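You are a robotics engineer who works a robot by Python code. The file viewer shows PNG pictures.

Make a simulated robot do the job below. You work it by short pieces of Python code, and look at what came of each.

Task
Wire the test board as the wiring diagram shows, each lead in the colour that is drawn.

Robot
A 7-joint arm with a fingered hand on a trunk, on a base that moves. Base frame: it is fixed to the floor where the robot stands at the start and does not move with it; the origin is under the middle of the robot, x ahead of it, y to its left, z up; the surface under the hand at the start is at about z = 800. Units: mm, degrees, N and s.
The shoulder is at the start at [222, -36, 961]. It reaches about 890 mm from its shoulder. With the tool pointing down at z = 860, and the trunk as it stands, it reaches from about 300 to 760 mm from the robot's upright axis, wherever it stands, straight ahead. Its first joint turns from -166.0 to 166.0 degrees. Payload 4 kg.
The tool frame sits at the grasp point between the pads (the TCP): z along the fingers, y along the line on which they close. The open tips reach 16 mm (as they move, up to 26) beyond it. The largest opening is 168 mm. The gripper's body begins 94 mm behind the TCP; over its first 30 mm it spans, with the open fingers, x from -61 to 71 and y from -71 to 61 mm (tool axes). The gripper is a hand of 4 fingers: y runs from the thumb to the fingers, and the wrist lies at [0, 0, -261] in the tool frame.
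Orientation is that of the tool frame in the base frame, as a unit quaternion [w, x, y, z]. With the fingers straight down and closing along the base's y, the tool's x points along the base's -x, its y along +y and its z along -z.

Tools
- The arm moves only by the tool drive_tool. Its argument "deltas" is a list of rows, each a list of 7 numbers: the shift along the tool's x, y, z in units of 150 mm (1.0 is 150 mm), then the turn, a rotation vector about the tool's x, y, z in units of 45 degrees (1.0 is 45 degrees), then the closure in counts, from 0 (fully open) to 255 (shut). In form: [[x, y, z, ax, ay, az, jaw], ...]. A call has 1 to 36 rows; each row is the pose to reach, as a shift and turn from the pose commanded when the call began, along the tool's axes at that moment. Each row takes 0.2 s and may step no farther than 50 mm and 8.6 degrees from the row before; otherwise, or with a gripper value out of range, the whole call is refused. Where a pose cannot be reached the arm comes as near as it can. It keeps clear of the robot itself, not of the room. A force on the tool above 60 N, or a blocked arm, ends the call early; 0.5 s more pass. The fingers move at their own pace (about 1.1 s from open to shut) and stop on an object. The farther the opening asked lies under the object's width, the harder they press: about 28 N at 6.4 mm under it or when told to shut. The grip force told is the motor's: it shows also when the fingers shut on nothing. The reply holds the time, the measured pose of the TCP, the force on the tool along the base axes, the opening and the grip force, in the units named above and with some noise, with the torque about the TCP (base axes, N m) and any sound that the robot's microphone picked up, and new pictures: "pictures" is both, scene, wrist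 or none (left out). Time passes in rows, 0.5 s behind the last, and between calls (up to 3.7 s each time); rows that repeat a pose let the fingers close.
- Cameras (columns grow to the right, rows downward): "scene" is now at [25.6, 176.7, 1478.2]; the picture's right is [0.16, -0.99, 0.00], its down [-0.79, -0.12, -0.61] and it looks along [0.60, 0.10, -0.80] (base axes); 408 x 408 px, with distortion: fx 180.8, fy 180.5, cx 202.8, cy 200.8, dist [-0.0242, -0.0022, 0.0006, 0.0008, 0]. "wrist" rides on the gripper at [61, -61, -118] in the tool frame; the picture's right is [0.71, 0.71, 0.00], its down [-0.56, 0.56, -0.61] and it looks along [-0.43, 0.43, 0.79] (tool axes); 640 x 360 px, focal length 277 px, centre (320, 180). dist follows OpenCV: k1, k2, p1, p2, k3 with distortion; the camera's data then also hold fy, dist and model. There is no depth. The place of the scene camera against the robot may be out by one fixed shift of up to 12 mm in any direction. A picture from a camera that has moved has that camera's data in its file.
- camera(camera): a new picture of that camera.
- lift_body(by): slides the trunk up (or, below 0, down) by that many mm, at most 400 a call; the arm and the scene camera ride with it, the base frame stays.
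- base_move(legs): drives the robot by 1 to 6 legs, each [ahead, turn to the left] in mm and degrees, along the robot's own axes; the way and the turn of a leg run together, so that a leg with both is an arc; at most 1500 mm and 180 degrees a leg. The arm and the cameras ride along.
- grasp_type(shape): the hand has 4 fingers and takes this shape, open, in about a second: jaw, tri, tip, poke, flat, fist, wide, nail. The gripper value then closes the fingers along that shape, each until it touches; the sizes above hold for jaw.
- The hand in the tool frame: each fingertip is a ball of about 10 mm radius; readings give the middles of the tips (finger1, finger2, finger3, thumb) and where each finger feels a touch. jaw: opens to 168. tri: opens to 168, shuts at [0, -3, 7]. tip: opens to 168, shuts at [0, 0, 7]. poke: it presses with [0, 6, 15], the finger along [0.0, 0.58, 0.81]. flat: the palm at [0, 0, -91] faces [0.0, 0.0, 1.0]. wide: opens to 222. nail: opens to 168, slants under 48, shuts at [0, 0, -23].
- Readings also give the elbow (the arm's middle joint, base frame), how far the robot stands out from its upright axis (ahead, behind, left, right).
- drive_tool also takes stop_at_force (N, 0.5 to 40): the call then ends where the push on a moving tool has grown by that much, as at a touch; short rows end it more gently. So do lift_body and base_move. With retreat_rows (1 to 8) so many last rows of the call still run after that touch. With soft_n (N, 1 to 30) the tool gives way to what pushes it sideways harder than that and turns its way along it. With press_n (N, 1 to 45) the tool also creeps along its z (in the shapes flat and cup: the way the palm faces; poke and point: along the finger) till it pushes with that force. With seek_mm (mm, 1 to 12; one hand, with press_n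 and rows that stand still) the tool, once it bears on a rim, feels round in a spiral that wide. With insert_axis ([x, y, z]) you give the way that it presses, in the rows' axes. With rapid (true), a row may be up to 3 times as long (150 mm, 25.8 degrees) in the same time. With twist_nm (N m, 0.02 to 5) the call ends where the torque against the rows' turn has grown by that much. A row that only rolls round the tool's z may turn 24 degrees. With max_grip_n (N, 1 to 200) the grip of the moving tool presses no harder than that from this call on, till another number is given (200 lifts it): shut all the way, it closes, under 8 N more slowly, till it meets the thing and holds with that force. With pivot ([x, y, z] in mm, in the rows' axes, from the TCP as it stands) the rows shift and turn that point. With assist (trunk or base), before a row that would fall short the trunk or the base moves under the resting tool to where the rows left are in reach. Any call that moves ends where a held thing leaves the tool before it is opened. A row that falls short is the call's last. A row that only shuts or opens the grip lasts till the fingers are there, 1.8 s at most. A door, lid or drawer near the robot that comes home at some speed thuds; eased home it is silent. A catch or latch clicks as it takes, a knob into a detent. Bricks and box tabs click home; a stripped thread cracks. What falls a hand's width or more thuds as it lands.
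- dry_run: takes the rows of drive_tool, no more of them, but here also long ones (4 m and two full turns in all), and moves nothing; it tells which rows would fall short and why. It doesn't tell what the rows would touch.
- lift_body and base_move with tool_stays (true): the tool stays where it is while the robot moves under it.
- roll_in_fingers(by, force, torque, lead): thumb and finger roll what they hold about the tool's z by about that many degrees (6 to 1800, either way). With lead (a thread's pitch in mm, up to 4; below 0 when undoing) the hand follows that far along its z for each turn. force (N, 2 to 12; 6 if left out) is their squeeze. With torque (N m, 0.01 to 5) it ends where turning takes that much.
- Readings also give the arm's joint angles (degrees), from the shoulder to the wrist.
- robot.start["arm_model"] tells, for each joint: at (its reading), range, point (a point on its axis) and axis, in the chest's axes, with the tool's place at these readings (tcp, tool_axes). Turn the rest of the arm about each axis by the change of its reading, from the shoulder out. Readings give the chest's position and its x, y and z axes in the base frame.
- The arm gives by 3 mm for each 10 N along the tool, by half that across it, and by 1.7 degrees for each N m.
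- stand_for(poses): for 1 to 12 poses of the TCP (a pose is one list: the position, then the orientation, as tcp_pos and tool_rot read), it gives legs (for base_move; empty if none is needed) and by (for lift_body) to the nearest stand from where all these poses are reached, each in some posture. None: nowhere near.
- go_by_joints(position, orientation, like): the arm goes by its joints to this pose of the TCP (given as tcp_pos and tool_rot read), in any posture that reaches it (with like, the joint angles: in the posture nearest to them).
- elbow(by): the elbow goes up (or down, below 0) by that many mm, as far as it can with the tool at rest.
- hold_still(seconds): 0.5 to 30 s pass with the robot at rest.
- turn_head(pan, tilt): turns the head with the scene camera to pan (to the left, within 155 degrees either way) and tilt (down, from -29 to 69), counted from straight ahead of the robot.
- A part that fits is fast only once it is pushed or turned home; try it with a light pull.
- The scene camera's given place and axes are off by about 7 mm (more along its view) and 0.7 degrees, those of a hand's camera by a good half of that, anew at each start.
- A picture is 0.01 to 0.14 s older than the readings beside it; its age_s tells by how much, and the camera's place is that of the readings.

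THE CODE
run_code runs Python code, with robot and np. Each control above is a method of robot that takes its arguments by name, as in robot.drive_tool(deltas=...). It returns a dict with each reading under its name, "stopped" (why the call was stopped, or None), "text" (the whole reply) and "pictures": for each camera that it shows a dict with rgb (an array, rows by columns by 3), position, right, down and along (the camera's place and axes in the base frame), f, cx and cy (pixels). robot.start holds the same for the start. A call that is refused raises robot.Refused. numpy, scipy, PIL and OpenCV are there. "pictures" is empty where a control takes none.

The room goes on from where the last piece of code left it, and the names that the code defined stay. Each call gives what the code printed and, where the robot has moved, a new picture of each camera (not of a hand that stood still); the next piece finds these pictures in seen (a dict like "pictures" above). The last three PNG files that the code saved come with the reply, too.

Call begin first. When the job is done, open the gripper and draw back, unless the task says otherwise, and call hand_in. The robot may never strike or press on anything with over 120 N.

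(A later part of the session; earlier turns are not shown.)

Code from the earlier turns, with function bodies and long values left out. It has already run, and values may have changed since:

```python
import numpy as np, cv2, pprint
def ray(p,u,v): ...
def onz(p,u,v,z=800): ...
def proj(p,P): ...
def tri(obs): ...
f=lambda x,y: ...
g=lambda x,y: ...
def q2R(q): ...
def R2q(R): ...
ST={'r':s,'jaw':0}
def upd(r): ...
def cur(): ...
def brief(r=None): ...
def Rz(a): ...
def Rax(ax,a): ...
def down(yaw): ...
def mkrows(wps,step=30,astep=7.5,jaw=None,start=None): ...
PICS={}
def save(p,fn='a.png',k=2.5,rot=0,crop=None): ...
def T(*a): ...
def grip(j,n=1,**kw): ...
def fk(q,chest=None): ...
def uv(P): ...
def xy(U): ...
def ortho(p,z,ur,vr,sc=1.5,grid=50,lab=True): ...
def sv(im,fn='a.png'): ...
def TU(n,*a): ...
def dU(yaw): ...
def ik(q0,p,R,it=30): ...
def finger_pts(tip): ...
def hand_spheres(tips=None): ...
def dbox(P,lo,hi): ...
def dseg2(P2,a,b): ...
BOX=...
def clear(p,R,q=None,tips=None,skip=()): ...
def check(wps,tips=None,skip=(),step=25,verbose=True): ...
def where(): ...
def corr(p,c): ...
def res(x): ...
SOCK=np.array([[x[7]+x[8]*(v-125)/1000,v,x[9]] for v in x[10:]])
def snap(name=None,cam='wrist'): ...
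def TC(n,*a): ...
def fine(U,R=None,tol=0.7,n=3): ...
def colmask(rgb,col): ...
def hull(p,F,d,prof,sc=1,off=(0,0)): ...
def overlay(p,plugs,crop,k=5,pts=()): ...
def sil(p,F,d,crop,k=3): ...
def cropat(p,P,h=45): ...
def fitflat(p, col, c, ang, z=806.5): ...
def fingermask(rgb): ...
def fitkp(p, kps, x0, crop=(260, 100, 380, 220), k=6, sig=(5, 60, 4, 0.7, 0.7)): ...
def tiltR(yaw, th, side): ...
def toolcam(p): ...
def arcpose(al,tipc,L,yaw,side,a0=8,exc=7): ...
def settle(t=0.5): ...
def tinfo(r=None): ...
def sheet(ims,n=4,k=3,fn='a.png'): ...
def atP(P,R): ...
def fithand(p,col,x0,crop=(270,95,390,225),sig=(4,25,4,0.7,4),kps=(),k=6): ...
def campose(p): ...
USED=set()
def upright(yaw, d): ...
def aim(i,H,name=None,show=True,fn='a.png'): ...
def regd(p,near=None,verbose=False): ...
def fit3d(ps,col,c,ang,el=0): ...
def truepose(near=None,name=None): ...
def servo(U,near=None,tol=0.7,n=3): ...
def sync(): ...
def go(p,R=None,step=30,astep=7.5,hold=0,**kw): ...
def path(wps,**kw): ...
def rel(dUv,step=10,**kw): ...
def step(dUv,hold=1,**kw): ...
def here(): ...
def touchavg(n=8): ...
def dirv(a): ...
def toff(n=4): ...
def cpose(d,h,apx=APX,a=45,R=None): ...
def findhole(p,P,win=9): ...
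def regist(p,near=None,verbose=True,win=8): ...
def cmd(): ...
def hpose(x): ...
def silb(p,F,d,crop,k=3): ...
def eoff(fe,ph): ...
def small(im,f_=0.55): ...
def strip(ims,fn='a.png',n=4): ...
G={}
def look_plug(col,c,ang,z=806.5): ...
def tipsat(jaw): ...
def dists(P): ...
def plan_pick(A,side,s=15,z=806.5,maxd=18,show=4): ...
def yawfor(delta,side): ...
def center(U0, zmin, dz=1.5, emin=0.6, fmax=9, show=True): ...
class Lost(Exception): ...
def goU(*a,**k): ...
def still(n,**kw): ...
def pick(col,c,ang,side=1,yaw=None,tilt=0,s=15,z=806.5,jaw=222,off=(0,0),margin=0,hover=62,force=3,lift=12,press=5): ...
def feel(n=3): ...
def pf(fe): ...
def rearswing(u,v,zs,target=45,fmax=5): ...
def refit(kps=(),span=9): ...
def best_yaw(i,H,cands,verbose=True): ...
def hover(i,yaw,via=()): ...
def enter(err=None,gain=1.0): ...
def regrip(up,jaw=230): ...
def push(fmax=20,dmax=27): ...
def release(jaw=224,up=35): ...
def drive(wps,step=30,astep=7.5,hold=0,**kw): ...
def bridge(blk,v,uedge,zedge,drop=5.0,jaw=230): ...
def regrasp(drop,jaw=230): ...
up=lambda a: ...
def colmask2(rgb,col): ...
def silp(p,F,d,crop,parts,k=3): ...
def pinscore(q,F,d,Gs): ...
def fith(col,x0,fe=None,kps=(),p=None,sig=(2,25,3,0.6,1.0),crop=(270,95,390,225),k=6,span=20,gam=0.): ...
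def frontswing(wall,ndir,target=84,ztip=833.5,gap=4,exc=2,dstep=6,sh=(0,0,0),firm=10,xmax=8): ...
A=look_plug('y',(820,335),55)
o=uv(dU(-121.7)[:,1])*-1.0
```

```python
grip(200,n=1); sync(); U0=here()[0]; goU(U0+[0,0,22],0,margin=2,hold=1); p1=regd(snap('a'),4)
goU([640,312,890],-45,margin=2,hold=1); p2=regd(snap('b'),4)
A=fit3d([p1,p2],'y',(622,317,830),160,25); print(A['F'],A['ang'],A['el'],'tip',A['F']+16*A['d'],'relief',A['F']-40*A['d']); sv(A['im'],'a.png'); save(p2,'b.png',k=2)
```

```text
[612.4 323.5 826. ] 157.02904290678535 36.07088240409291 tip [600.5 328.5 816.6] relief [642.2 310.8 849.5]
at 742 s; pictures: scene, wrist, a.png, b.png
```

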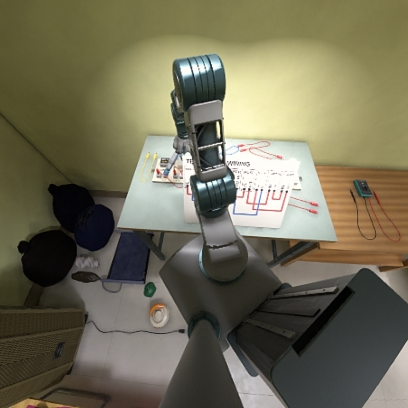

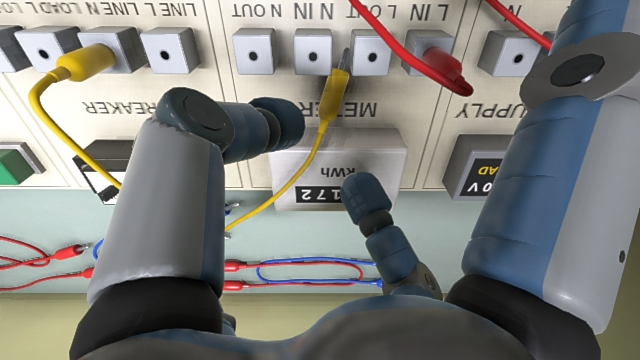

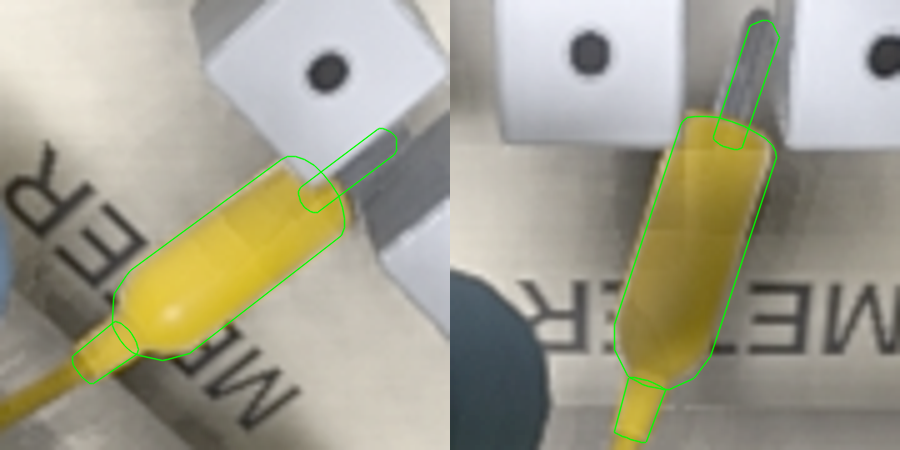

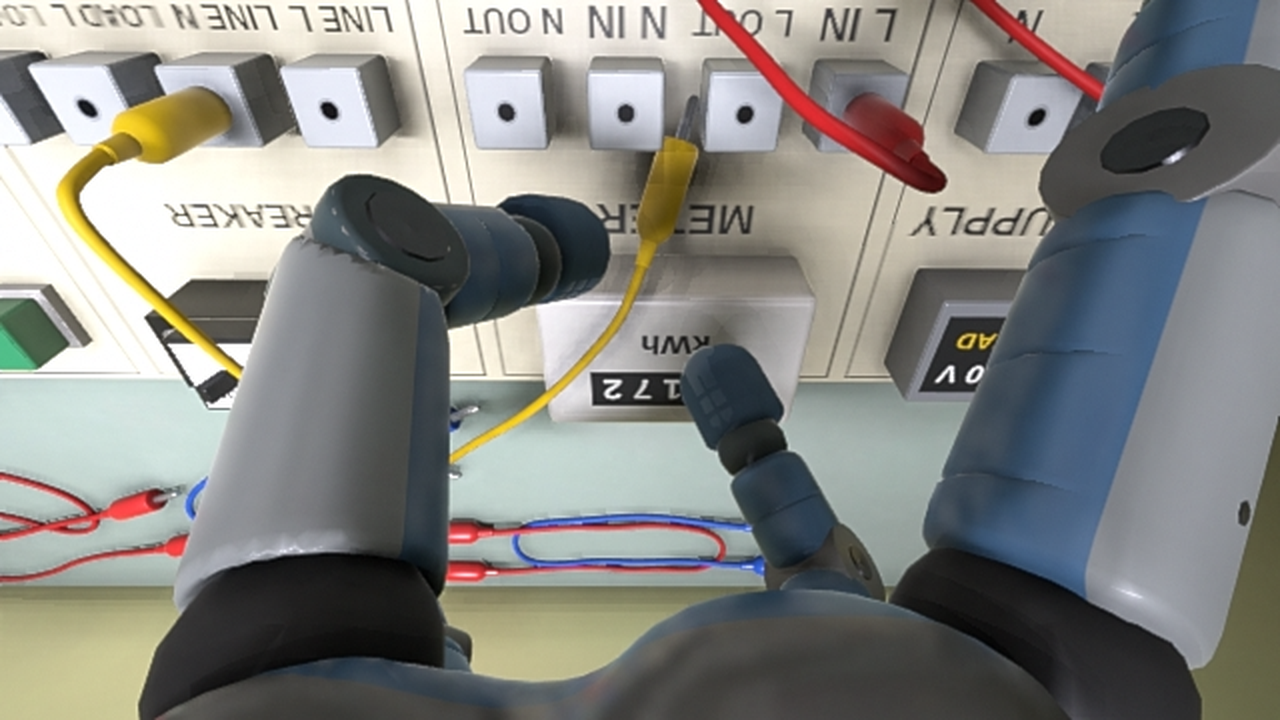

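```python
def close3(n=4,f=3):
    for k in range(n):
        grip(255,n=3,max_grip_n=f)
        if ST['r']['grip_force']>0.66*f and ST['r']['finger_gap']<11: break
def grab3d(col,A,yaw,near,s=18,jaw=226,side=1,margin=0,up=28):
    R=dU(yaw); P=A['F']-s*A['d']; U=P+[0,0,6.9]
    print('  clear',clear(xy(U),R,tips=tipsat(jaw))[:3])
    goU(U+[0,0,up+12],R,margin=3,step=15); grip(jaw); goU(U+[0,0,up],R,hold=1,margin=2)
    t,_,p=truepose(near); sh=(here()[0]-t)*[1,1,0] if 'off' in p else np.zeros(3); print('  shift',sh); G['sh']=sh
    goU(U+sh+[0,0,8],R,margin=margin,step=6); ST['blend']=False
    r=path([(U+sh,R)],step=2,hold=1,stop_at_force=3); im0=snap()['rgb'][95:225,270:390]
    close3(); ST['blend']=True; fe=feel(3)
    if fe is None: strip([im0,snap()['rgb'][95:225,270:390]]); raise Lost('no grasp')
    dt=R.T@xy(A['d']); x=[s,np.degrees(np.arctan2(dt[2],dt[0])),0,0,0]
    H=fith(col,x,fe,span=6,sig=(3,8,5,0.6,1.5),gam=0.5*np.degrees(np.arcsin(dt[1]))); print('  grabbed',pf(fe),H['x']); G.update(col=col,side=side,H=H); strip([im0,H['im']]); return H
A['F']=A['F']+[-0.7,0.4,-0.4]
H=grab3d('y',A,-13,4,s=19); where()
```

```text
clear [(2.0, 'socks', 'f3'), (10.3, 'meter', 'f1'), (11.7, 'board', 'f1')]
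  shift [ 0.1 -0.2 -0. ]
  grabbed off [ 0.  -0.5] y 0.9 chord 12.1 dist 28.4 zc 6.1 [17.8 32.7  5.7  0.8 -1. ]
t 751.1 U [624.7 316.7 843.9] yaw -13.2 zaxis [  0.2  -0.2 -57.3] F [ 0.3 -0.2 -0.2] gap 8.9 gf 3.1 J [26.2, -12.8, 23.5, 125.7, 0.3, 30.8, -51.4] trunk 0.0 [(1.9, 'socks', 'f3'), (8.4, 'meter', 'f2')]
at 751 s; pictures: scene, wrist, a.png
```

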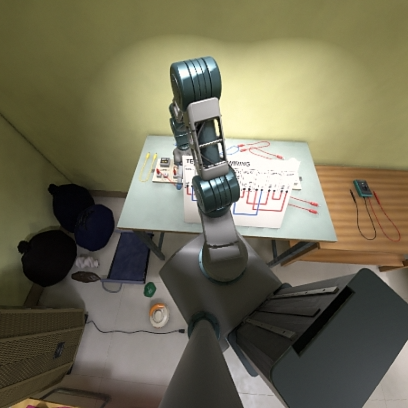

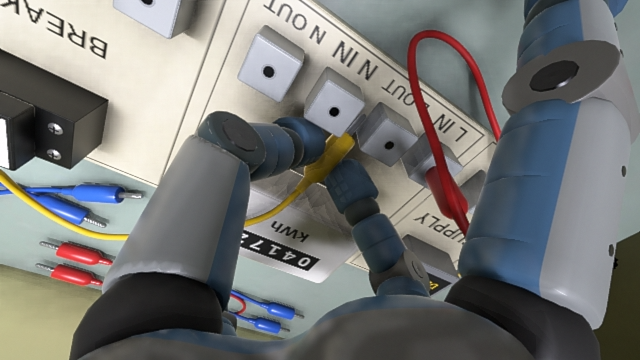

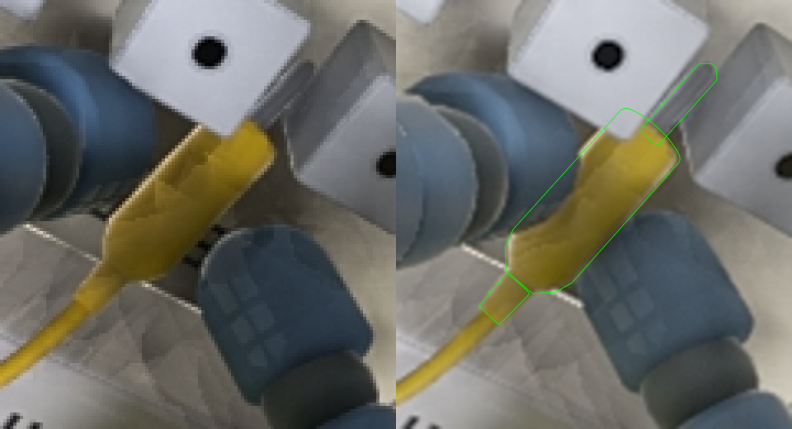

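```python
rel([8,-2.5,7],step=3); rel([3,-2,22],step=6,hold=1); H=refit()
H=frontswing((SOCK[4,0]+11.2,SOCK[4,1]),180,target=85,ztip=832,gap=2); where()
best_yaw(5,H,[-90,-70,-50,-30,0,20,35,50,65,90]);
```

```text
refit [18.1 28.6  3.1  0.9 -0.7] tip [30.2  2.8 22.6] off [ 0.1 -0.6] y 0.9 chord 12.4 dist 28.4 zc 6.2
  swing a35+0:32 s17 e-2 F0.4 | a41+0:37 s17 e-1 F0.7 | a47+0:39 s16 e-2 F0.6 | a53+0:44 s16 e-1 F0.6 | a59+0:47 s16 e-1 F0.6 | a65+0:56 s15 e-2 F0.5 | a71+0:63 s15 e-1 F0.7 | a77+0:70 s15 e-1 F0.6 | a83+0:77 s16 e0 F0.8 | a85+0:80 s16 e0 F0.2 | a85+1:87 s15 e1 F0.5
  refit [15.2 82.8  1.3  0.8  0.6] tip [ 3.3  1.6 37.9] off [ 0.2 -1.7] y 1.0 chord 12.2 dist 22.3 zc 5.2
t 774.7 U [617.1 303.  889.8] yaw -0.2 zaxis [ -0.1   0.1 -57.3] F [-0.9 -0.1  0.4] gap 9.6 gf 10.2 J [29.3, -15.4, 13.7, 127.7, -0.2, 38.6, -64.5] trunk 0.0 [(25.9, 'meter', 'f2'), (34.0, 'socks', 'f1')]
   (-90, (-10.0, 'plugs', 'f0'), 4, np.float64(0.0))
   (-70, (-1.3, 'card', 'cam'), -11, np.float64(0.3))
   (-50, (-15.6, 'card', 'cam'), -25, np.float64(0.0))
   (-30, (-18.1, 'card', 'cam'), -39, np.float64(0.5))
   (0, (-4.0, 'card', 'cam'), -65, np.float64(0.1))
   (20, (-4.5, 'gusL', 'f0'), -83, np.float64(0.1))
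   (35, (-8.3, 'gusL', 'f0'), -96, np.float64(0.1))
   (50, (10.5, 'meter', 'f2'), -109, np.float64(0.4))
   (65, (15.1, 'meter', 'f2'), -122, np.float64(0.0))
   (90, (-9.3, 'plugs', 'f2'), -144, np.float64(0.0))
at 775 s; pictures: scene, wrist, a.png
```

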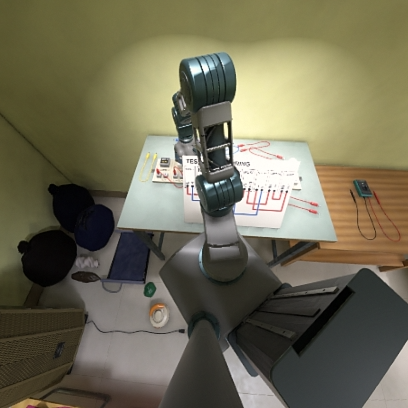

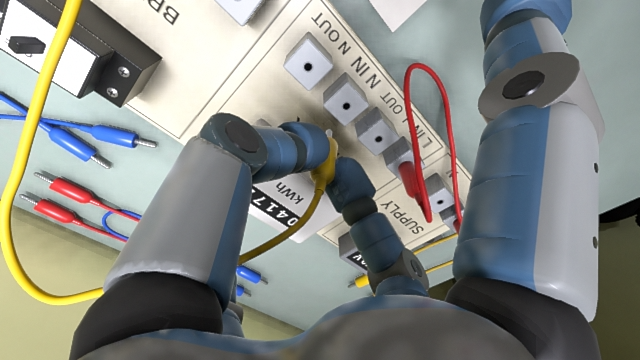

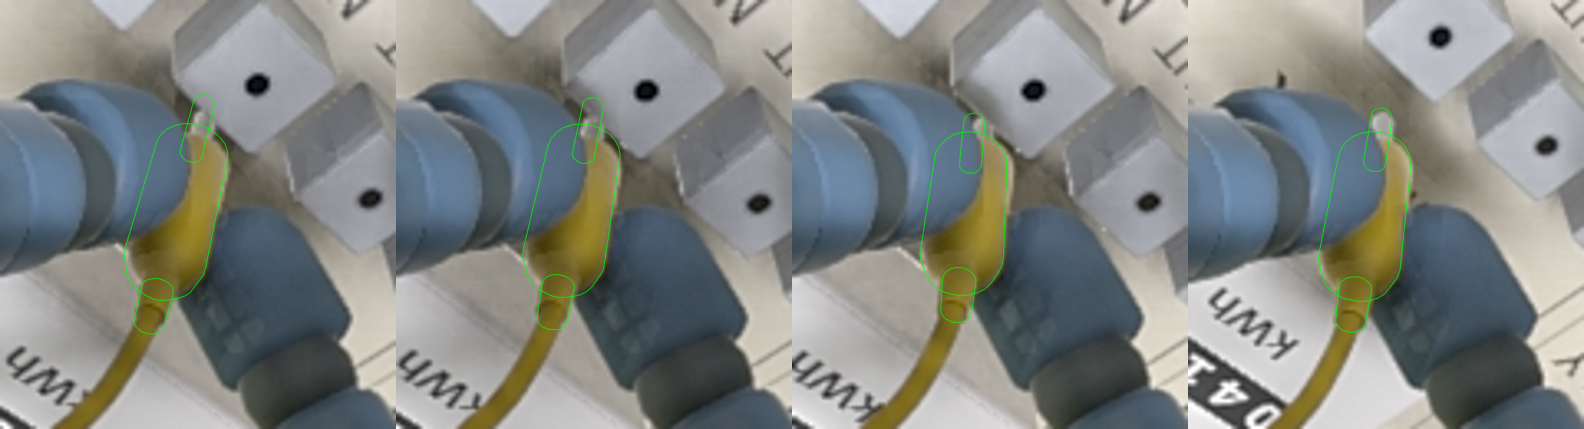

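```python
err=hover(5,60,via=[([645,300,925],0),([645,295,925],60),([603,274,915],60)]); where()
```

```text
refit [14.6 85.   1.8 -0.2  0.3] tip [ 2.3  0.8 37.4] off [ 0.1 -2.1] y -0.3 chord 11.9 dist 21.9 zc 4.5
  refit [15.3 84.6  1.5  0.1  0.5] tip [ 2.4  0.9 38.1] off [ 0.  -1.8] y 0.1 chord 12.6 dist 21.9 zc 4.5
  holes [(3, [-0.1, 0.7]), (5, [-0.3, 0.1]), (6, [-0.5, 0.1])]
  tip - hole [ 0.4 -0.3 11.3] plug dir [  0.3  -0.4 -57.3]
  holes [(3, [-0.2, 1.8]), (5, [-0.4, 1.2]), (6, [-0.3, 1.2])]
  tip - hole [ 0.6 -0.3  6.2] plug dir [  0.3  -0.5 -57.3]
t 784.0 U [597.5 270.4 884.8] yaw 60.1 zaxis [  4.2   3.5 -57. ] F [ 0.7 -0.4  0.4] gap 9.4 gf 10.0 J [42.2, -29.6, 7.7, 138.1, -1.5, 28.9, -122.8] trunk 0.0 [(29.1, 'socks', 'f1'), (29.3, 'meter', 'f2')]
at 784 s; pictures: scene, wrist, a.png, b.png
```

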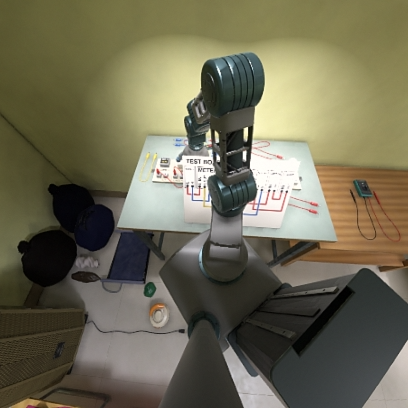

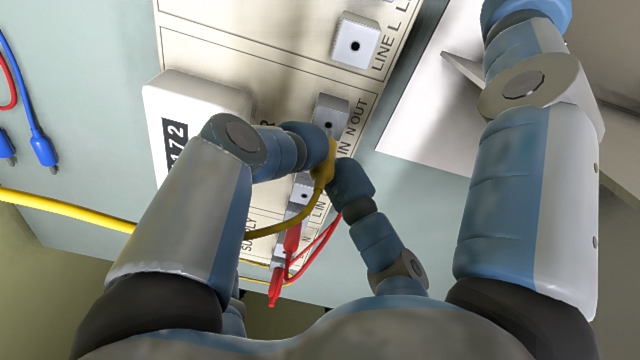

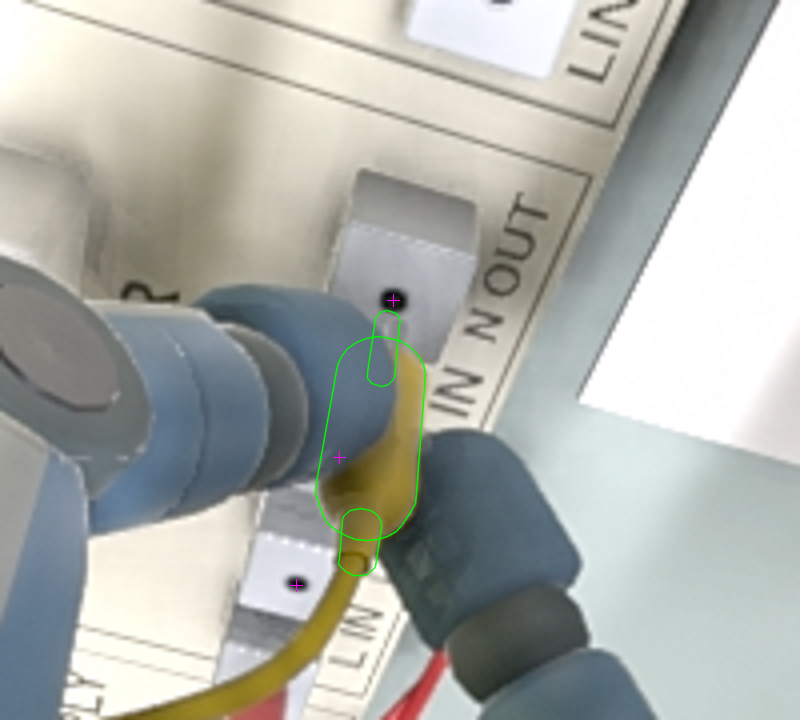

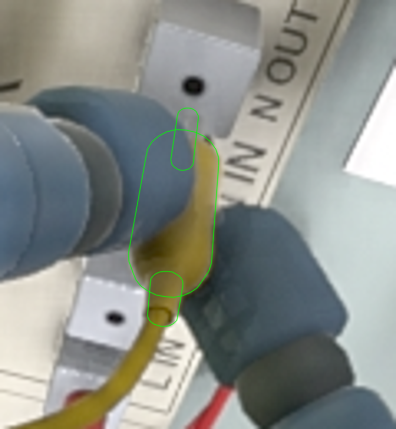

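```python
def seat(rel_=True):
    d=enter(gain=0.85)
    if d<4.5: print('not in'); return False
    if G['H']['x'][0]<13:
        push(fmax=7,dmax=10.5); F=uv(ST['r']['mean force']); step([0,0,0.33*max(0,F[2])],hold=1); regrip(8)
    log=push(fmax=18,dmax=30)
    ok=log[-1][1]>17 and log[-1][2]>15
    if ok and rel_: release(); sync()
    return ok
print(seat())
```

```text
STOPPED stopped in row 13: the force on the tool changed by as much as was ask
  depth 1.5 F [ 0.9 -0.2  0.2] off [ 0.1 -1.9] y 0.1 chord 11.8 dist 22.3 zc 4.8
  holes [(3, [0.5, 0.5]), (5, [0.2, 0.7]), (6, [0.4, -0.1])]
  tip - hole [-1.   0.8 -2.3] plug dir [  0.3  -0.4 -57.3]
not in
False
at 788 s; pictures: scene, wrist, a.png
```

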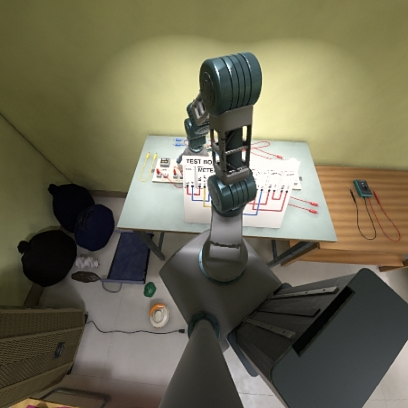

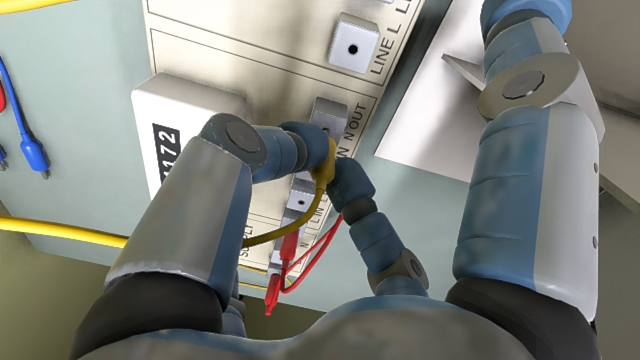

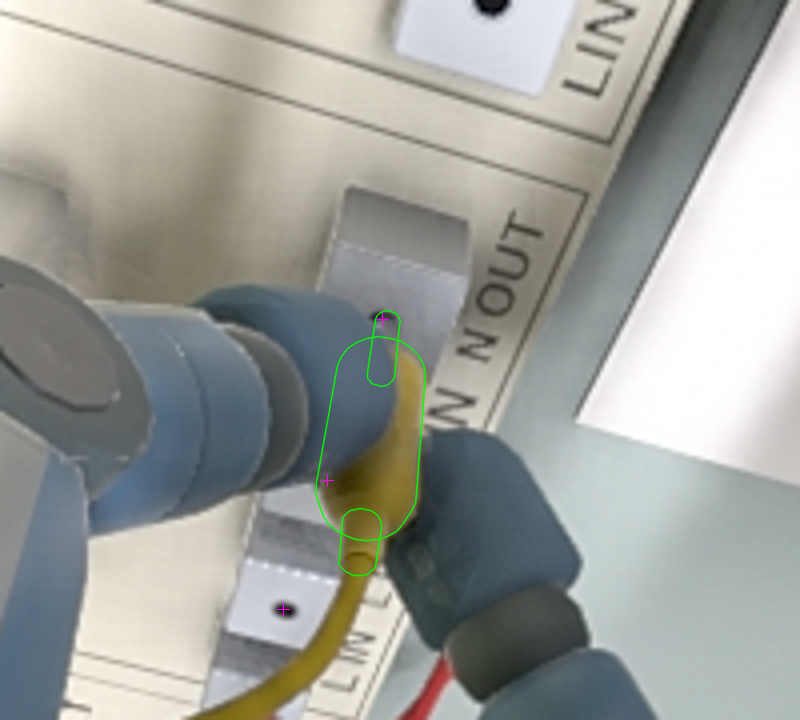

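```python
def enter(err=None,gain=1.0,tries=4,ok=4.5):
    i,H=G['i'],G['H']; err=G['err'] if err is None else np.array(err,float)
    if err[2]>2:
        if np.linalg.norm(err[:2])>0.9: rel([0,0,4],step=4); rel([-gain*err[0],-gain*err[1],-4],step=2,hold=1)
        G['ztop']=here()[0][2]-err[2]
    for t in range(tries):
        if t or err[2]<=2:
            rel([0,0,G['ztop']+3-here()[0][2]],step=3); rel([-err[0],-err[1],0],step=2,hold=1)
        r=rel([0,0,G['ztop']-9-here()[0][2]],step=0.8,stop_at_force=3.5,hold=0); r=settle(0.5)
        depth=G['ztop']-uv(cur()[0])[2]; print('  depth',round(depth,1),'F',uv(r['mean force']),pf(feel(1)))
        if depth<ok: H=refit(span=4)
        err=aim(i,H,fn='a.png'); G['depth']=depth; G['err']=err
        if depth>=ok: break
    return depth
G['err']=np.array([-1,0.8,-2.3]); print(seat())
```

```text
STOPPED stopped in row 16: the force on the tool changed by as much as was ask
  depth 5.8 F [-0.   0.1 -1.4] off [ 0.2 -1.7] y 0.7 chord 11.8 dist 22.3 zc 4.8
  holes [(3, [0.5, -0.4]), (6, [0.4, -0.3])]
  tip - hole [ 0.6 -1.  -6.8] plug dir [  0.2  -0.4 -57.3]
  push (cmd depth, depth, Fz, Fside) [(7.6, 6.7, 2.2, 0.6), (9.6, 9.4, 2.8, 0.4), (11.6, 10.8, 3.5, 0.3), (13.6, 11.9, 6.3, 0.2), (15.6, 11.9, 8.4, 0.5), (17.6, 16.9, 8.8, 0.5), (19.6, 17.3, 8.2, 0.9), (21.6, 17.8, 12.7, 0.5), (23.6, 17.2, 15.8, 0.8), (25.6, 17.7, 21.3, 1.0)]
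  touch [None, [0.4, 6.3, 5.0], None, [-0.1, -6.2, 4.2]]
t 805.8 U [595.7 268.8 894.2] yaw 60.1 zaxis [  4.3   3.5 -57. ] F [0.  0.3 0.2] gap 36.6 gf 0.0 J [42.4, -29.7, 5.8, 138.0, -1.5, 30.8, -122.8] trunk 0.0 [(15.6, 'plugs', 'f1'), (33.0, 'card', 'neck')]
True
at 806 s; pictures: scene, wrist, a.png, b.png
```

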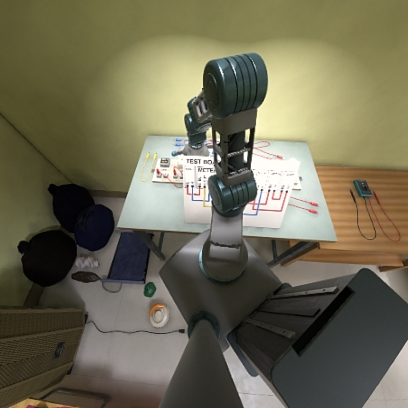

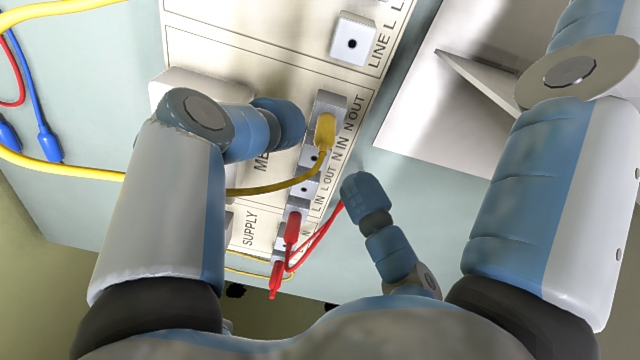

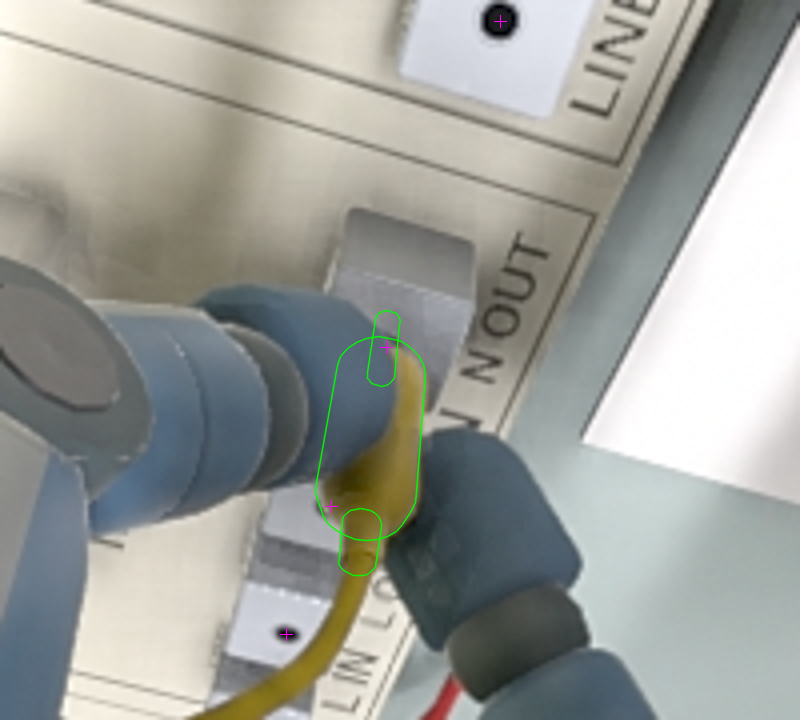

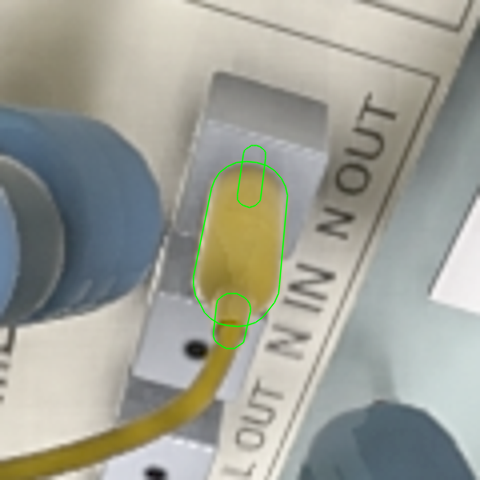

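```python
goU([640,275,990],60,step=15,margin=5); p1=snap('l1')
goU([690,260,1010],0,step=20,margin=5,hold=1); p2=snap('l2'); sv(np.vstack([p1['rgb'],p2['rgb']]),'a.png'); save(snap(cam='scene'),'b.png',k=6,crop=(130,120,310,240))
```

```text
at 810 s; pictures: scene, wrist, a.png, b.png
```

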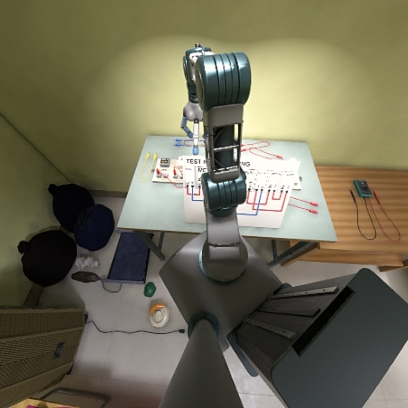

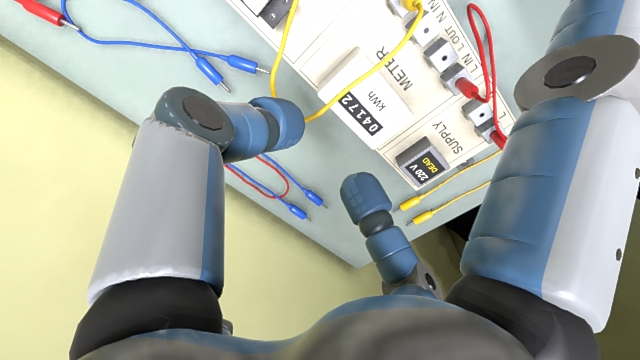

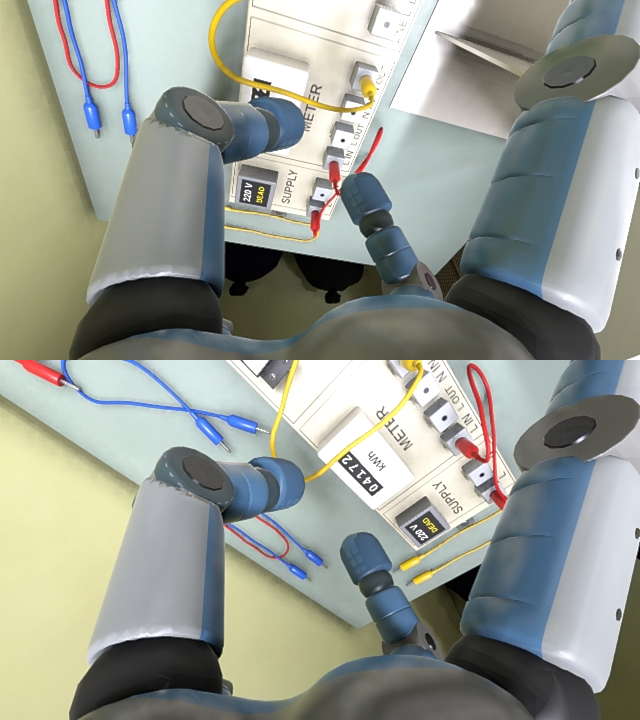

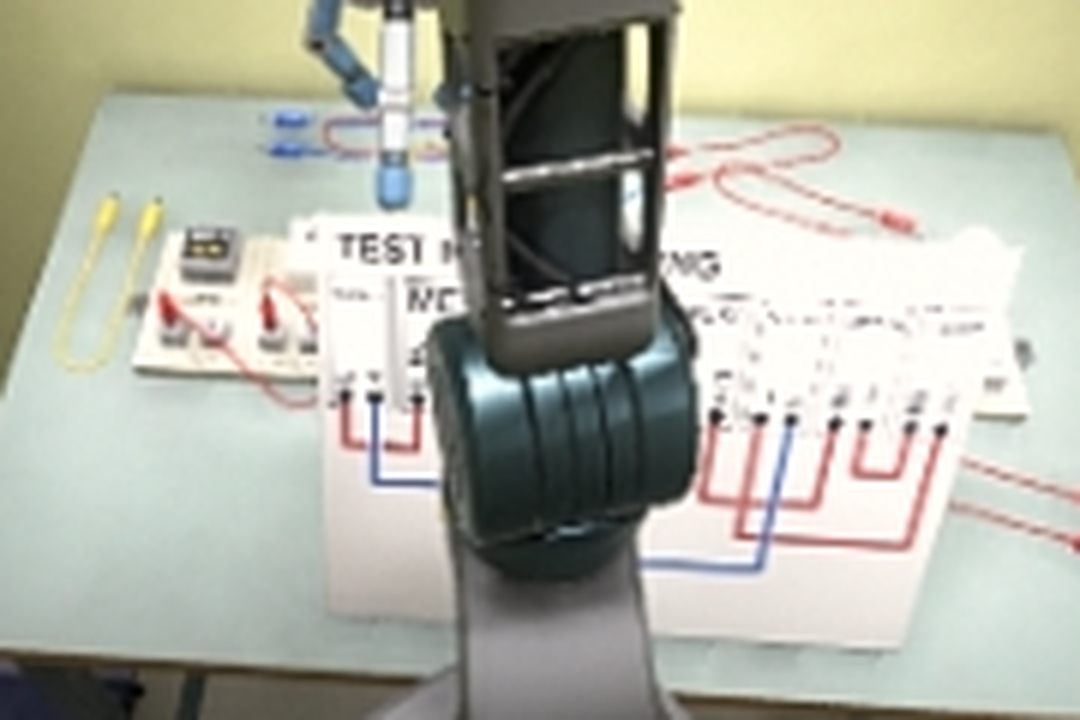

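```python
def handmask(p):
    m=np.zeros((360,640),np.uint8); t,R=campose(p)
    for c,r,n in hand_spheres(p['tips'].tolist()):
        if n[0]!='f': continue
        P=t+R@c; dep=(P-p['position'])@p['along']
        if dep>8: cv2.circle(m,tuple(int(a) for a in proj(p,P)[0]),int(min(200,1.25*r*p['f']/dep)),1,-1)
    m[285:,150:520]=1; m[100:,70:225]=1; m[:,480:]=1
    return m
def cmask(rgb,col):
    f_=rgb.astype(float); R_,G_,B_=f_[...,0],f_[...,1],f_[...,2]
    if col=='y': return ((R_-B_)/(R_+10)>0.42)&(G_>0.6*R_)&(R_-G_>0.04*R_)&(R_>70)
    if col=='r': return ((R_-G_)/(R_+10)>0.35)&(R_>60)&(B_>0.6*G_)
    if col=='b': return ((B_-np.maximum(R_,G_))/(B_+10)>0.36)&(B_>70)
def voxels(ps,col,ur,vr,zr=(800,960),d=2.5,minv=3):
    g_=np.stack(np.meshgrid(np.arange(*ur,d),np.arange(*vr,d),np.arange(*zr,d),indexing='ij'),-1).reshape(-1,3); P=xy(g_); yes=np.zeros(len(P),int); no=yes.copy()
    for p in ps:
        M=cv2.dilate(cmask(p['rgb'],col).astype(np.uint8),np.ones((4,4))); hm=handmask(p); q=proj(p,P).astype(int)
        ok=(q[:,0]>=0)&(q[:,0]<640)&(q[:,1]>=0)&(q[:,1]<360)&((P-p['position'])@p['along']>20); q[~ok]=0
        m=M[q[:,1],q[:,0]]>0; h=hm[q[:,1],q[:,0]]>0; yes+=ok&m; no+=ok&~m&~h
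    return g_[(yes>=minv)&(no==0)]
def topmap(Vs,ur,vr,sc=3,fn='a.png'):
    im=np.full((int((ur[1]-ur[0])*sc),int((vr[1]-vr[0])*sc),3),255,np.uint8); px=lambda u,v:(int((vr[1]-v)*sc),int((ur[1]-u)*sc))
    for k,(lo,hi) in BOX.items():
        if k not in('table','wall'): cv2.rectangle(im,px(*lo[:2]),px(*hi[:2]),(170,170,170),1)
    for i,s_ in enumerate(SOCK): cv2.circle(im,px(*s_[:2]),6,(0,0,0),-1 if i in USED else 1); cv2.putText(im,str(i),px(s_[0]-14,s_[1]+3),0,0.45,(0,0,0),1)
    for u in range(int(ur[0]//50+1)*50,ur[1],50): cv2.putText(im,str(u),(2,px(u,0)[1]+4),0,0.45,(255,0,255),1)
    for v in range(int(vr[0]//50+1)*50,vr[1],50): cv2.putText(im,str(v),(px(0,v)[0]-12,12),0,0.45,(255,0,255),1)
    for V,c in Vs:
        last=[]
        for a in V[np.argsort(V[:,2])]: cv2.circle(im,px(*a[:2]),3,c,-1)
        for a in V[np.random.permutation(len(V))]:
            if all(np.linalg.norm(a-b)>28 for b in last): last.append(a); cv2.putText(im,str(int(a[2])),px(a[0],a[1]-3),0,0.45,(0,0,0),1)
    sv(im,fn)
ps=[p1,p2]
for U,y in [((680,250,1010),45),((650,230,1010),90),((700,290,1010),-50)]:
    goU(U,y,step=25,hold=1); ps.append(snap())
Vy=voxels(ps,'y',(560,800),(150,380)); Vr=voxels(ps,'r',(480,680),(280,500),minv=2); print(len(Vy),len(Vr))
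topmap([(Vy,(230,190,0)),(Vr,(220,0,0))],(480,800),(130,500))
```

```text
2162 14488
at 818 s; pictures: scene, wrist, a.png
```

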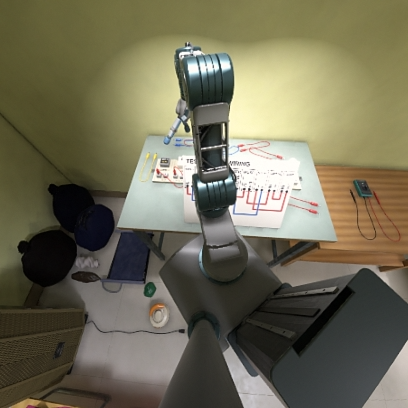

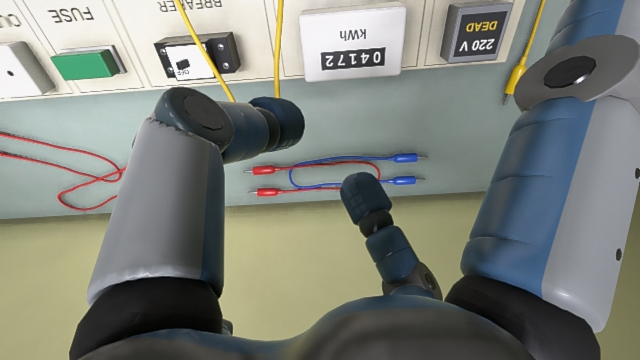

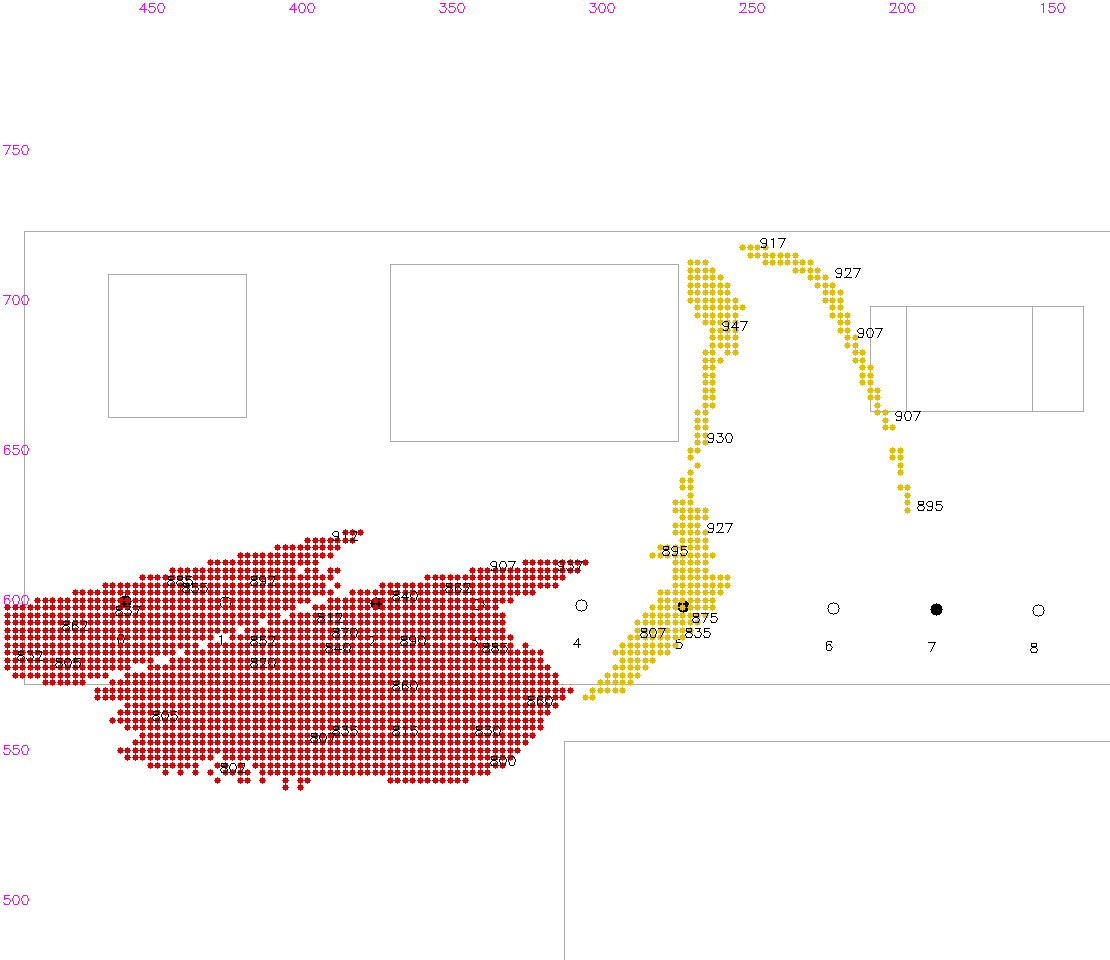

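```python
grip(165,max_grip_n=200); goU([720,420,990],0,step=30); goU([745,510,900],0,hold=1,margin=5)
A=look_plug('y',(748,515),0); sv(A['im'],'a.png'); save(PICS['lp'],'b.png',k=2); kw=plan_pick(A,-1,s=17.5,maxd=6); where()
```

```text
plug F [758.1 511.4 806.5] ang -3.8 fill 0.91 cmd-cam [-0.7 -0.4  0.2]
   (np.float64(6.0), {'yaw': -3.837119551492271, 'tilt': 0, 'jaw': 220, 'off': [0.0, 0.0]}, 0.0, (6.3, 'board', 'f3'))
   (np.float64(5.9), {'yaw': -0.8371195514922709, 'tilt': 0, 'jaw': 220, 'off': [0.0, 0.0]}, 3.0, (7.4, 'board', 'f3'))
   (np.float64(5.6), {'yaw': -3.837119551492271, 'tilt': -3, 'jaw': 220, 'off': [0.0, 0.0]}, 0.0, (6.2, 'board', 'f3'))
   (np.float64(5.6), {'yaw': -3.837119551492271, 'tilt': 3, 'jaw': 220, 'off': [0.0, 0.0]}, 0.0, (6.3, 'board', 'f3'))
t 822.3 U [746.  510.1 900.5] yaw 0.1 zaxis [  0.    0.2 -57.3] F [ 0.2  0.2 -0.7] gap 59.5 gf 0.0 J [13.2, -8.9, 52.9, 59.2, -0.4, 67.8, -54.8] trunk 0.0 [(37.5, 'wall', 'f2'), (52.1, 'plugs', 'f0')]
at 822 s; pictures: scene, wrist, a.png, b.png
```

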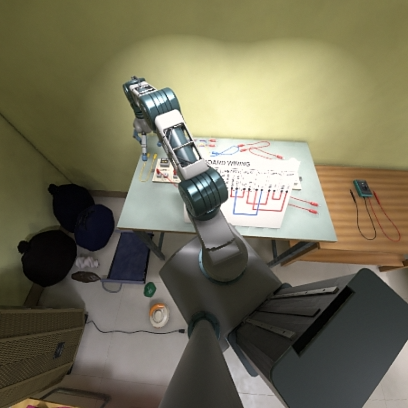

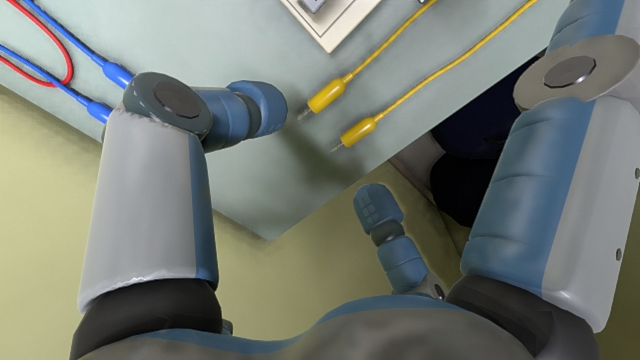

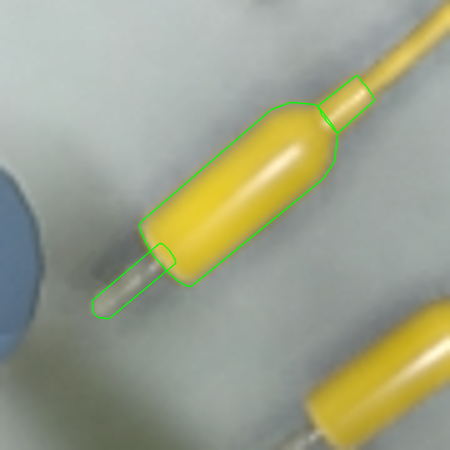

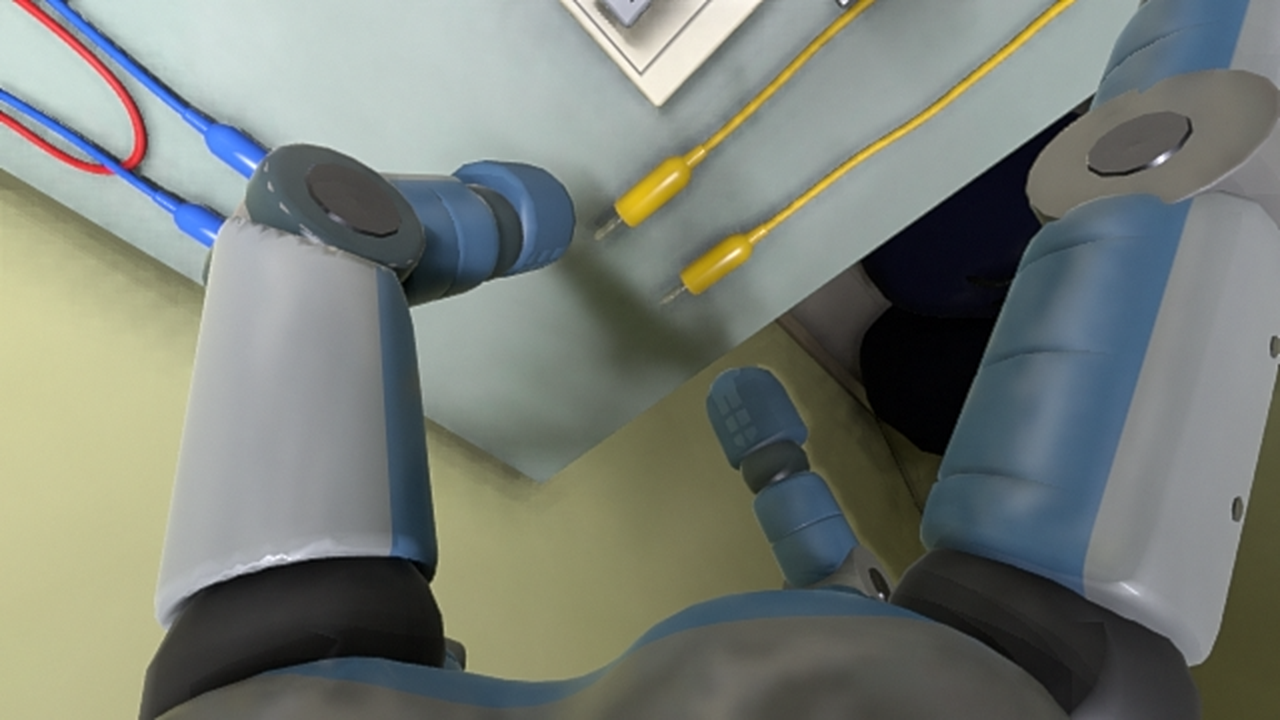

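```python
CR=(270,95,390,225)
def cut(): return snap()['rgb'][95:225,270:390]
def lean(vgap,uedge,zedge,near,du=14,extra=7,jaw=224):
    H,sd=G['H'],G['side']; R=dU(yawfor(180,sd)); tipo=uv(R@H['tip']); U=np.array([uedge-du,vgap-tipo[1],zedge+34])
    goU(U,R,step=15,hold=1,margin=3)
    t,_,p=truepose(near); sh=(here()[0]-t)*[1,1,0] if 'off' in p else np.zeros(3); U=U+sh
    zc=zedge+5+6.9+H['x'][4]*np.sign(sd)      # TCP height at which the plug's rear meets the edge
    goU([U[0],U[1],zc+3],R,margin=0,step=8); z=zc+3; log=[]
    while z>zc-extra:
        z-=2; r=path([([U[0],U[1],z],R)],hold=2); F=uv(r.get('mean force') or r['force']); log.append(round(float(F[2]),1))
        if r['stopped'] or F[2]>3: break
    im0=cut(); print('  lean shift',sh,'z',round(z,1),log,pf(feel(1)))
    grip(238,n=2); grip(jaw,n=2); im1=cut(); G['ims']=[im0,im1]
    rel([0,0,25],step=8); grip(195)
def locate(col,c,ang,el,views,near):
    ps=[]
    for U,y in views: goU(U,y,margin=3,hold=1,step=25); ps.append(regd(snap(),near))
    A=fit3d(ps,col,c,ang,el); A['ps']=ps
    print('  F',A['F'],'ang',round(A['ang'],1),'el',round(A['el'],1),'tip',A['F']+16*A['d'],'relief',A['F']-40*A['d']); sv(A['im'],'b.png'); return A
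print(ik(ST['r']['joint angles'],xy([742,557,818]),dU(0),it=80))
H=pick('y',(743,512),-4,side=-1,s=18,jaw=223); where()
```

```text
(array([  8.5,  -7.4,  68.8,  46.1,  -0. ,  65. , -52. ]), np.float64(0.2933064626695226))
  plug F [758.7 513.  806.5] ang -4.3 fill 0.94 cmd-cam [ 0.  -1.9 -0. ]
  clear [(6.5, 'board', 'f3'), (17.3, 'supply', 'f3'), (43.6, 'wall', 'f2')]
STOPPED stopped in row 8: the force on the tool changed by as much as was aske
  down at [740.8 512.6 817.8] [None, [0.0, 20.2, 18.2], None, [0.3, -20.0, 18.0]]
  press [-0.3 -0.   1.8] [None, [0.4, 19.4, 18.5], None, [0.0, -21.3, 18.6]]
  press [ 0.3 -0.5  4.7] [None, None, None, [0.9, -19.7, 17.3]]
  gap 8.5 gf 2.9 tips [0.5, 14.0, 5.2] [-0.2, -12.2, 6.3] idle [112.9, 0.6, -4.2] touch [None, [-0.3, 9.9, 10.6], None, [0.9, -10.2, 15.4]] meanF [0.28, -1.58, 6.4]
  gap 8.4 gf 3.0 tips [0.5, 14.0, 5.2] [0.3, -12.0, 6.7] idle [112.0, -0.2, -2.6] touch [None, [-0.5, 6.6, 9.0], None, [-0.5, -5.0, 10.1]] meanF [-0.22, 0.32, -0.33]
  held [ 16.7 185.9  -2.    1.4  -2.7] off [-0.1  2.4] chord 11.7
t 835.0 U [741.  513.3 827.9] yaw -4.2 zaxis [  0.2  -0.  -57.3] F [0.4 0.  0.4] gap 8.4 gf 3.0 J [12.4, -8.7, 59.5, 62.2, 0.1, 58.2, -50.5] trunk 0.0 [(10.2, 'board', 'f3'), (11.2, 'table', 'f3')]
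at 835 s; pictures: scene, wrist, a.png
```

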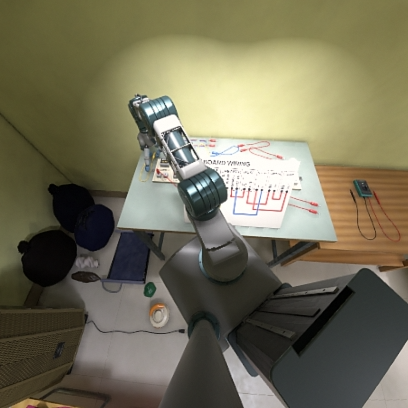

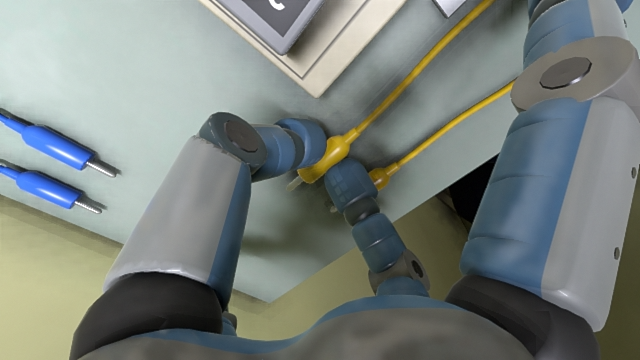

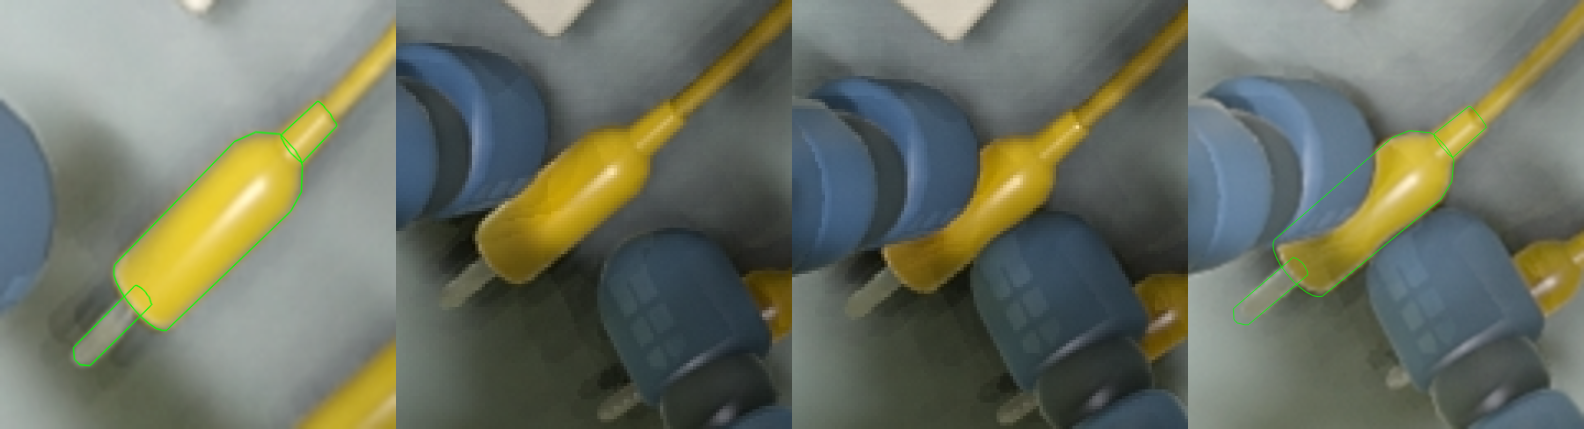

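```python
goU([750,505,880],-10,step=10,margin=3); goU([775,460,900],-50,step=12,astep=5,margin=3); goU([765,400,905],-100,step=12,astep=5,margin=3)
goU([720,360,915],-150,step=12,astep=5,margin=3); goU([660,328,915],-180,step=12,astep=5,margin=3,hold=1); H=refit(); save(H['p'],'c.png',k=1.5)
lean(323.5,653,850.3,4)
A=locate('y',(625,322,835),180,30,[((650,335,900),-135),((645,325,900),-60),((635,322,880),-10)],4); strip(G['ims']+[H['im']])
```

```text
refit [ 17.3 187.1  -0.1   1.7  -3.7] tip [-33.5   1.6   6.5] off [-0.1  2.6] y 1.2 chord 12.0 dist 26.0 zc 6.0
  lean shift [ 0.4 -1.5 -0. ] z 858.9 [0.8, 1.7, 2.1, 0.5, 0.9] off [2.1 0.5] y 0.6 chord 11.0 dist 22.1 zc 5.3
  F [639.9 305.9 827.2] ang 258.1 el -3.3 tip [636.6 290.2 828.1] relief [648.1 345.  824.9]
at 861 s; pictures: scene, wrist, c.png, b.png, a.png
```

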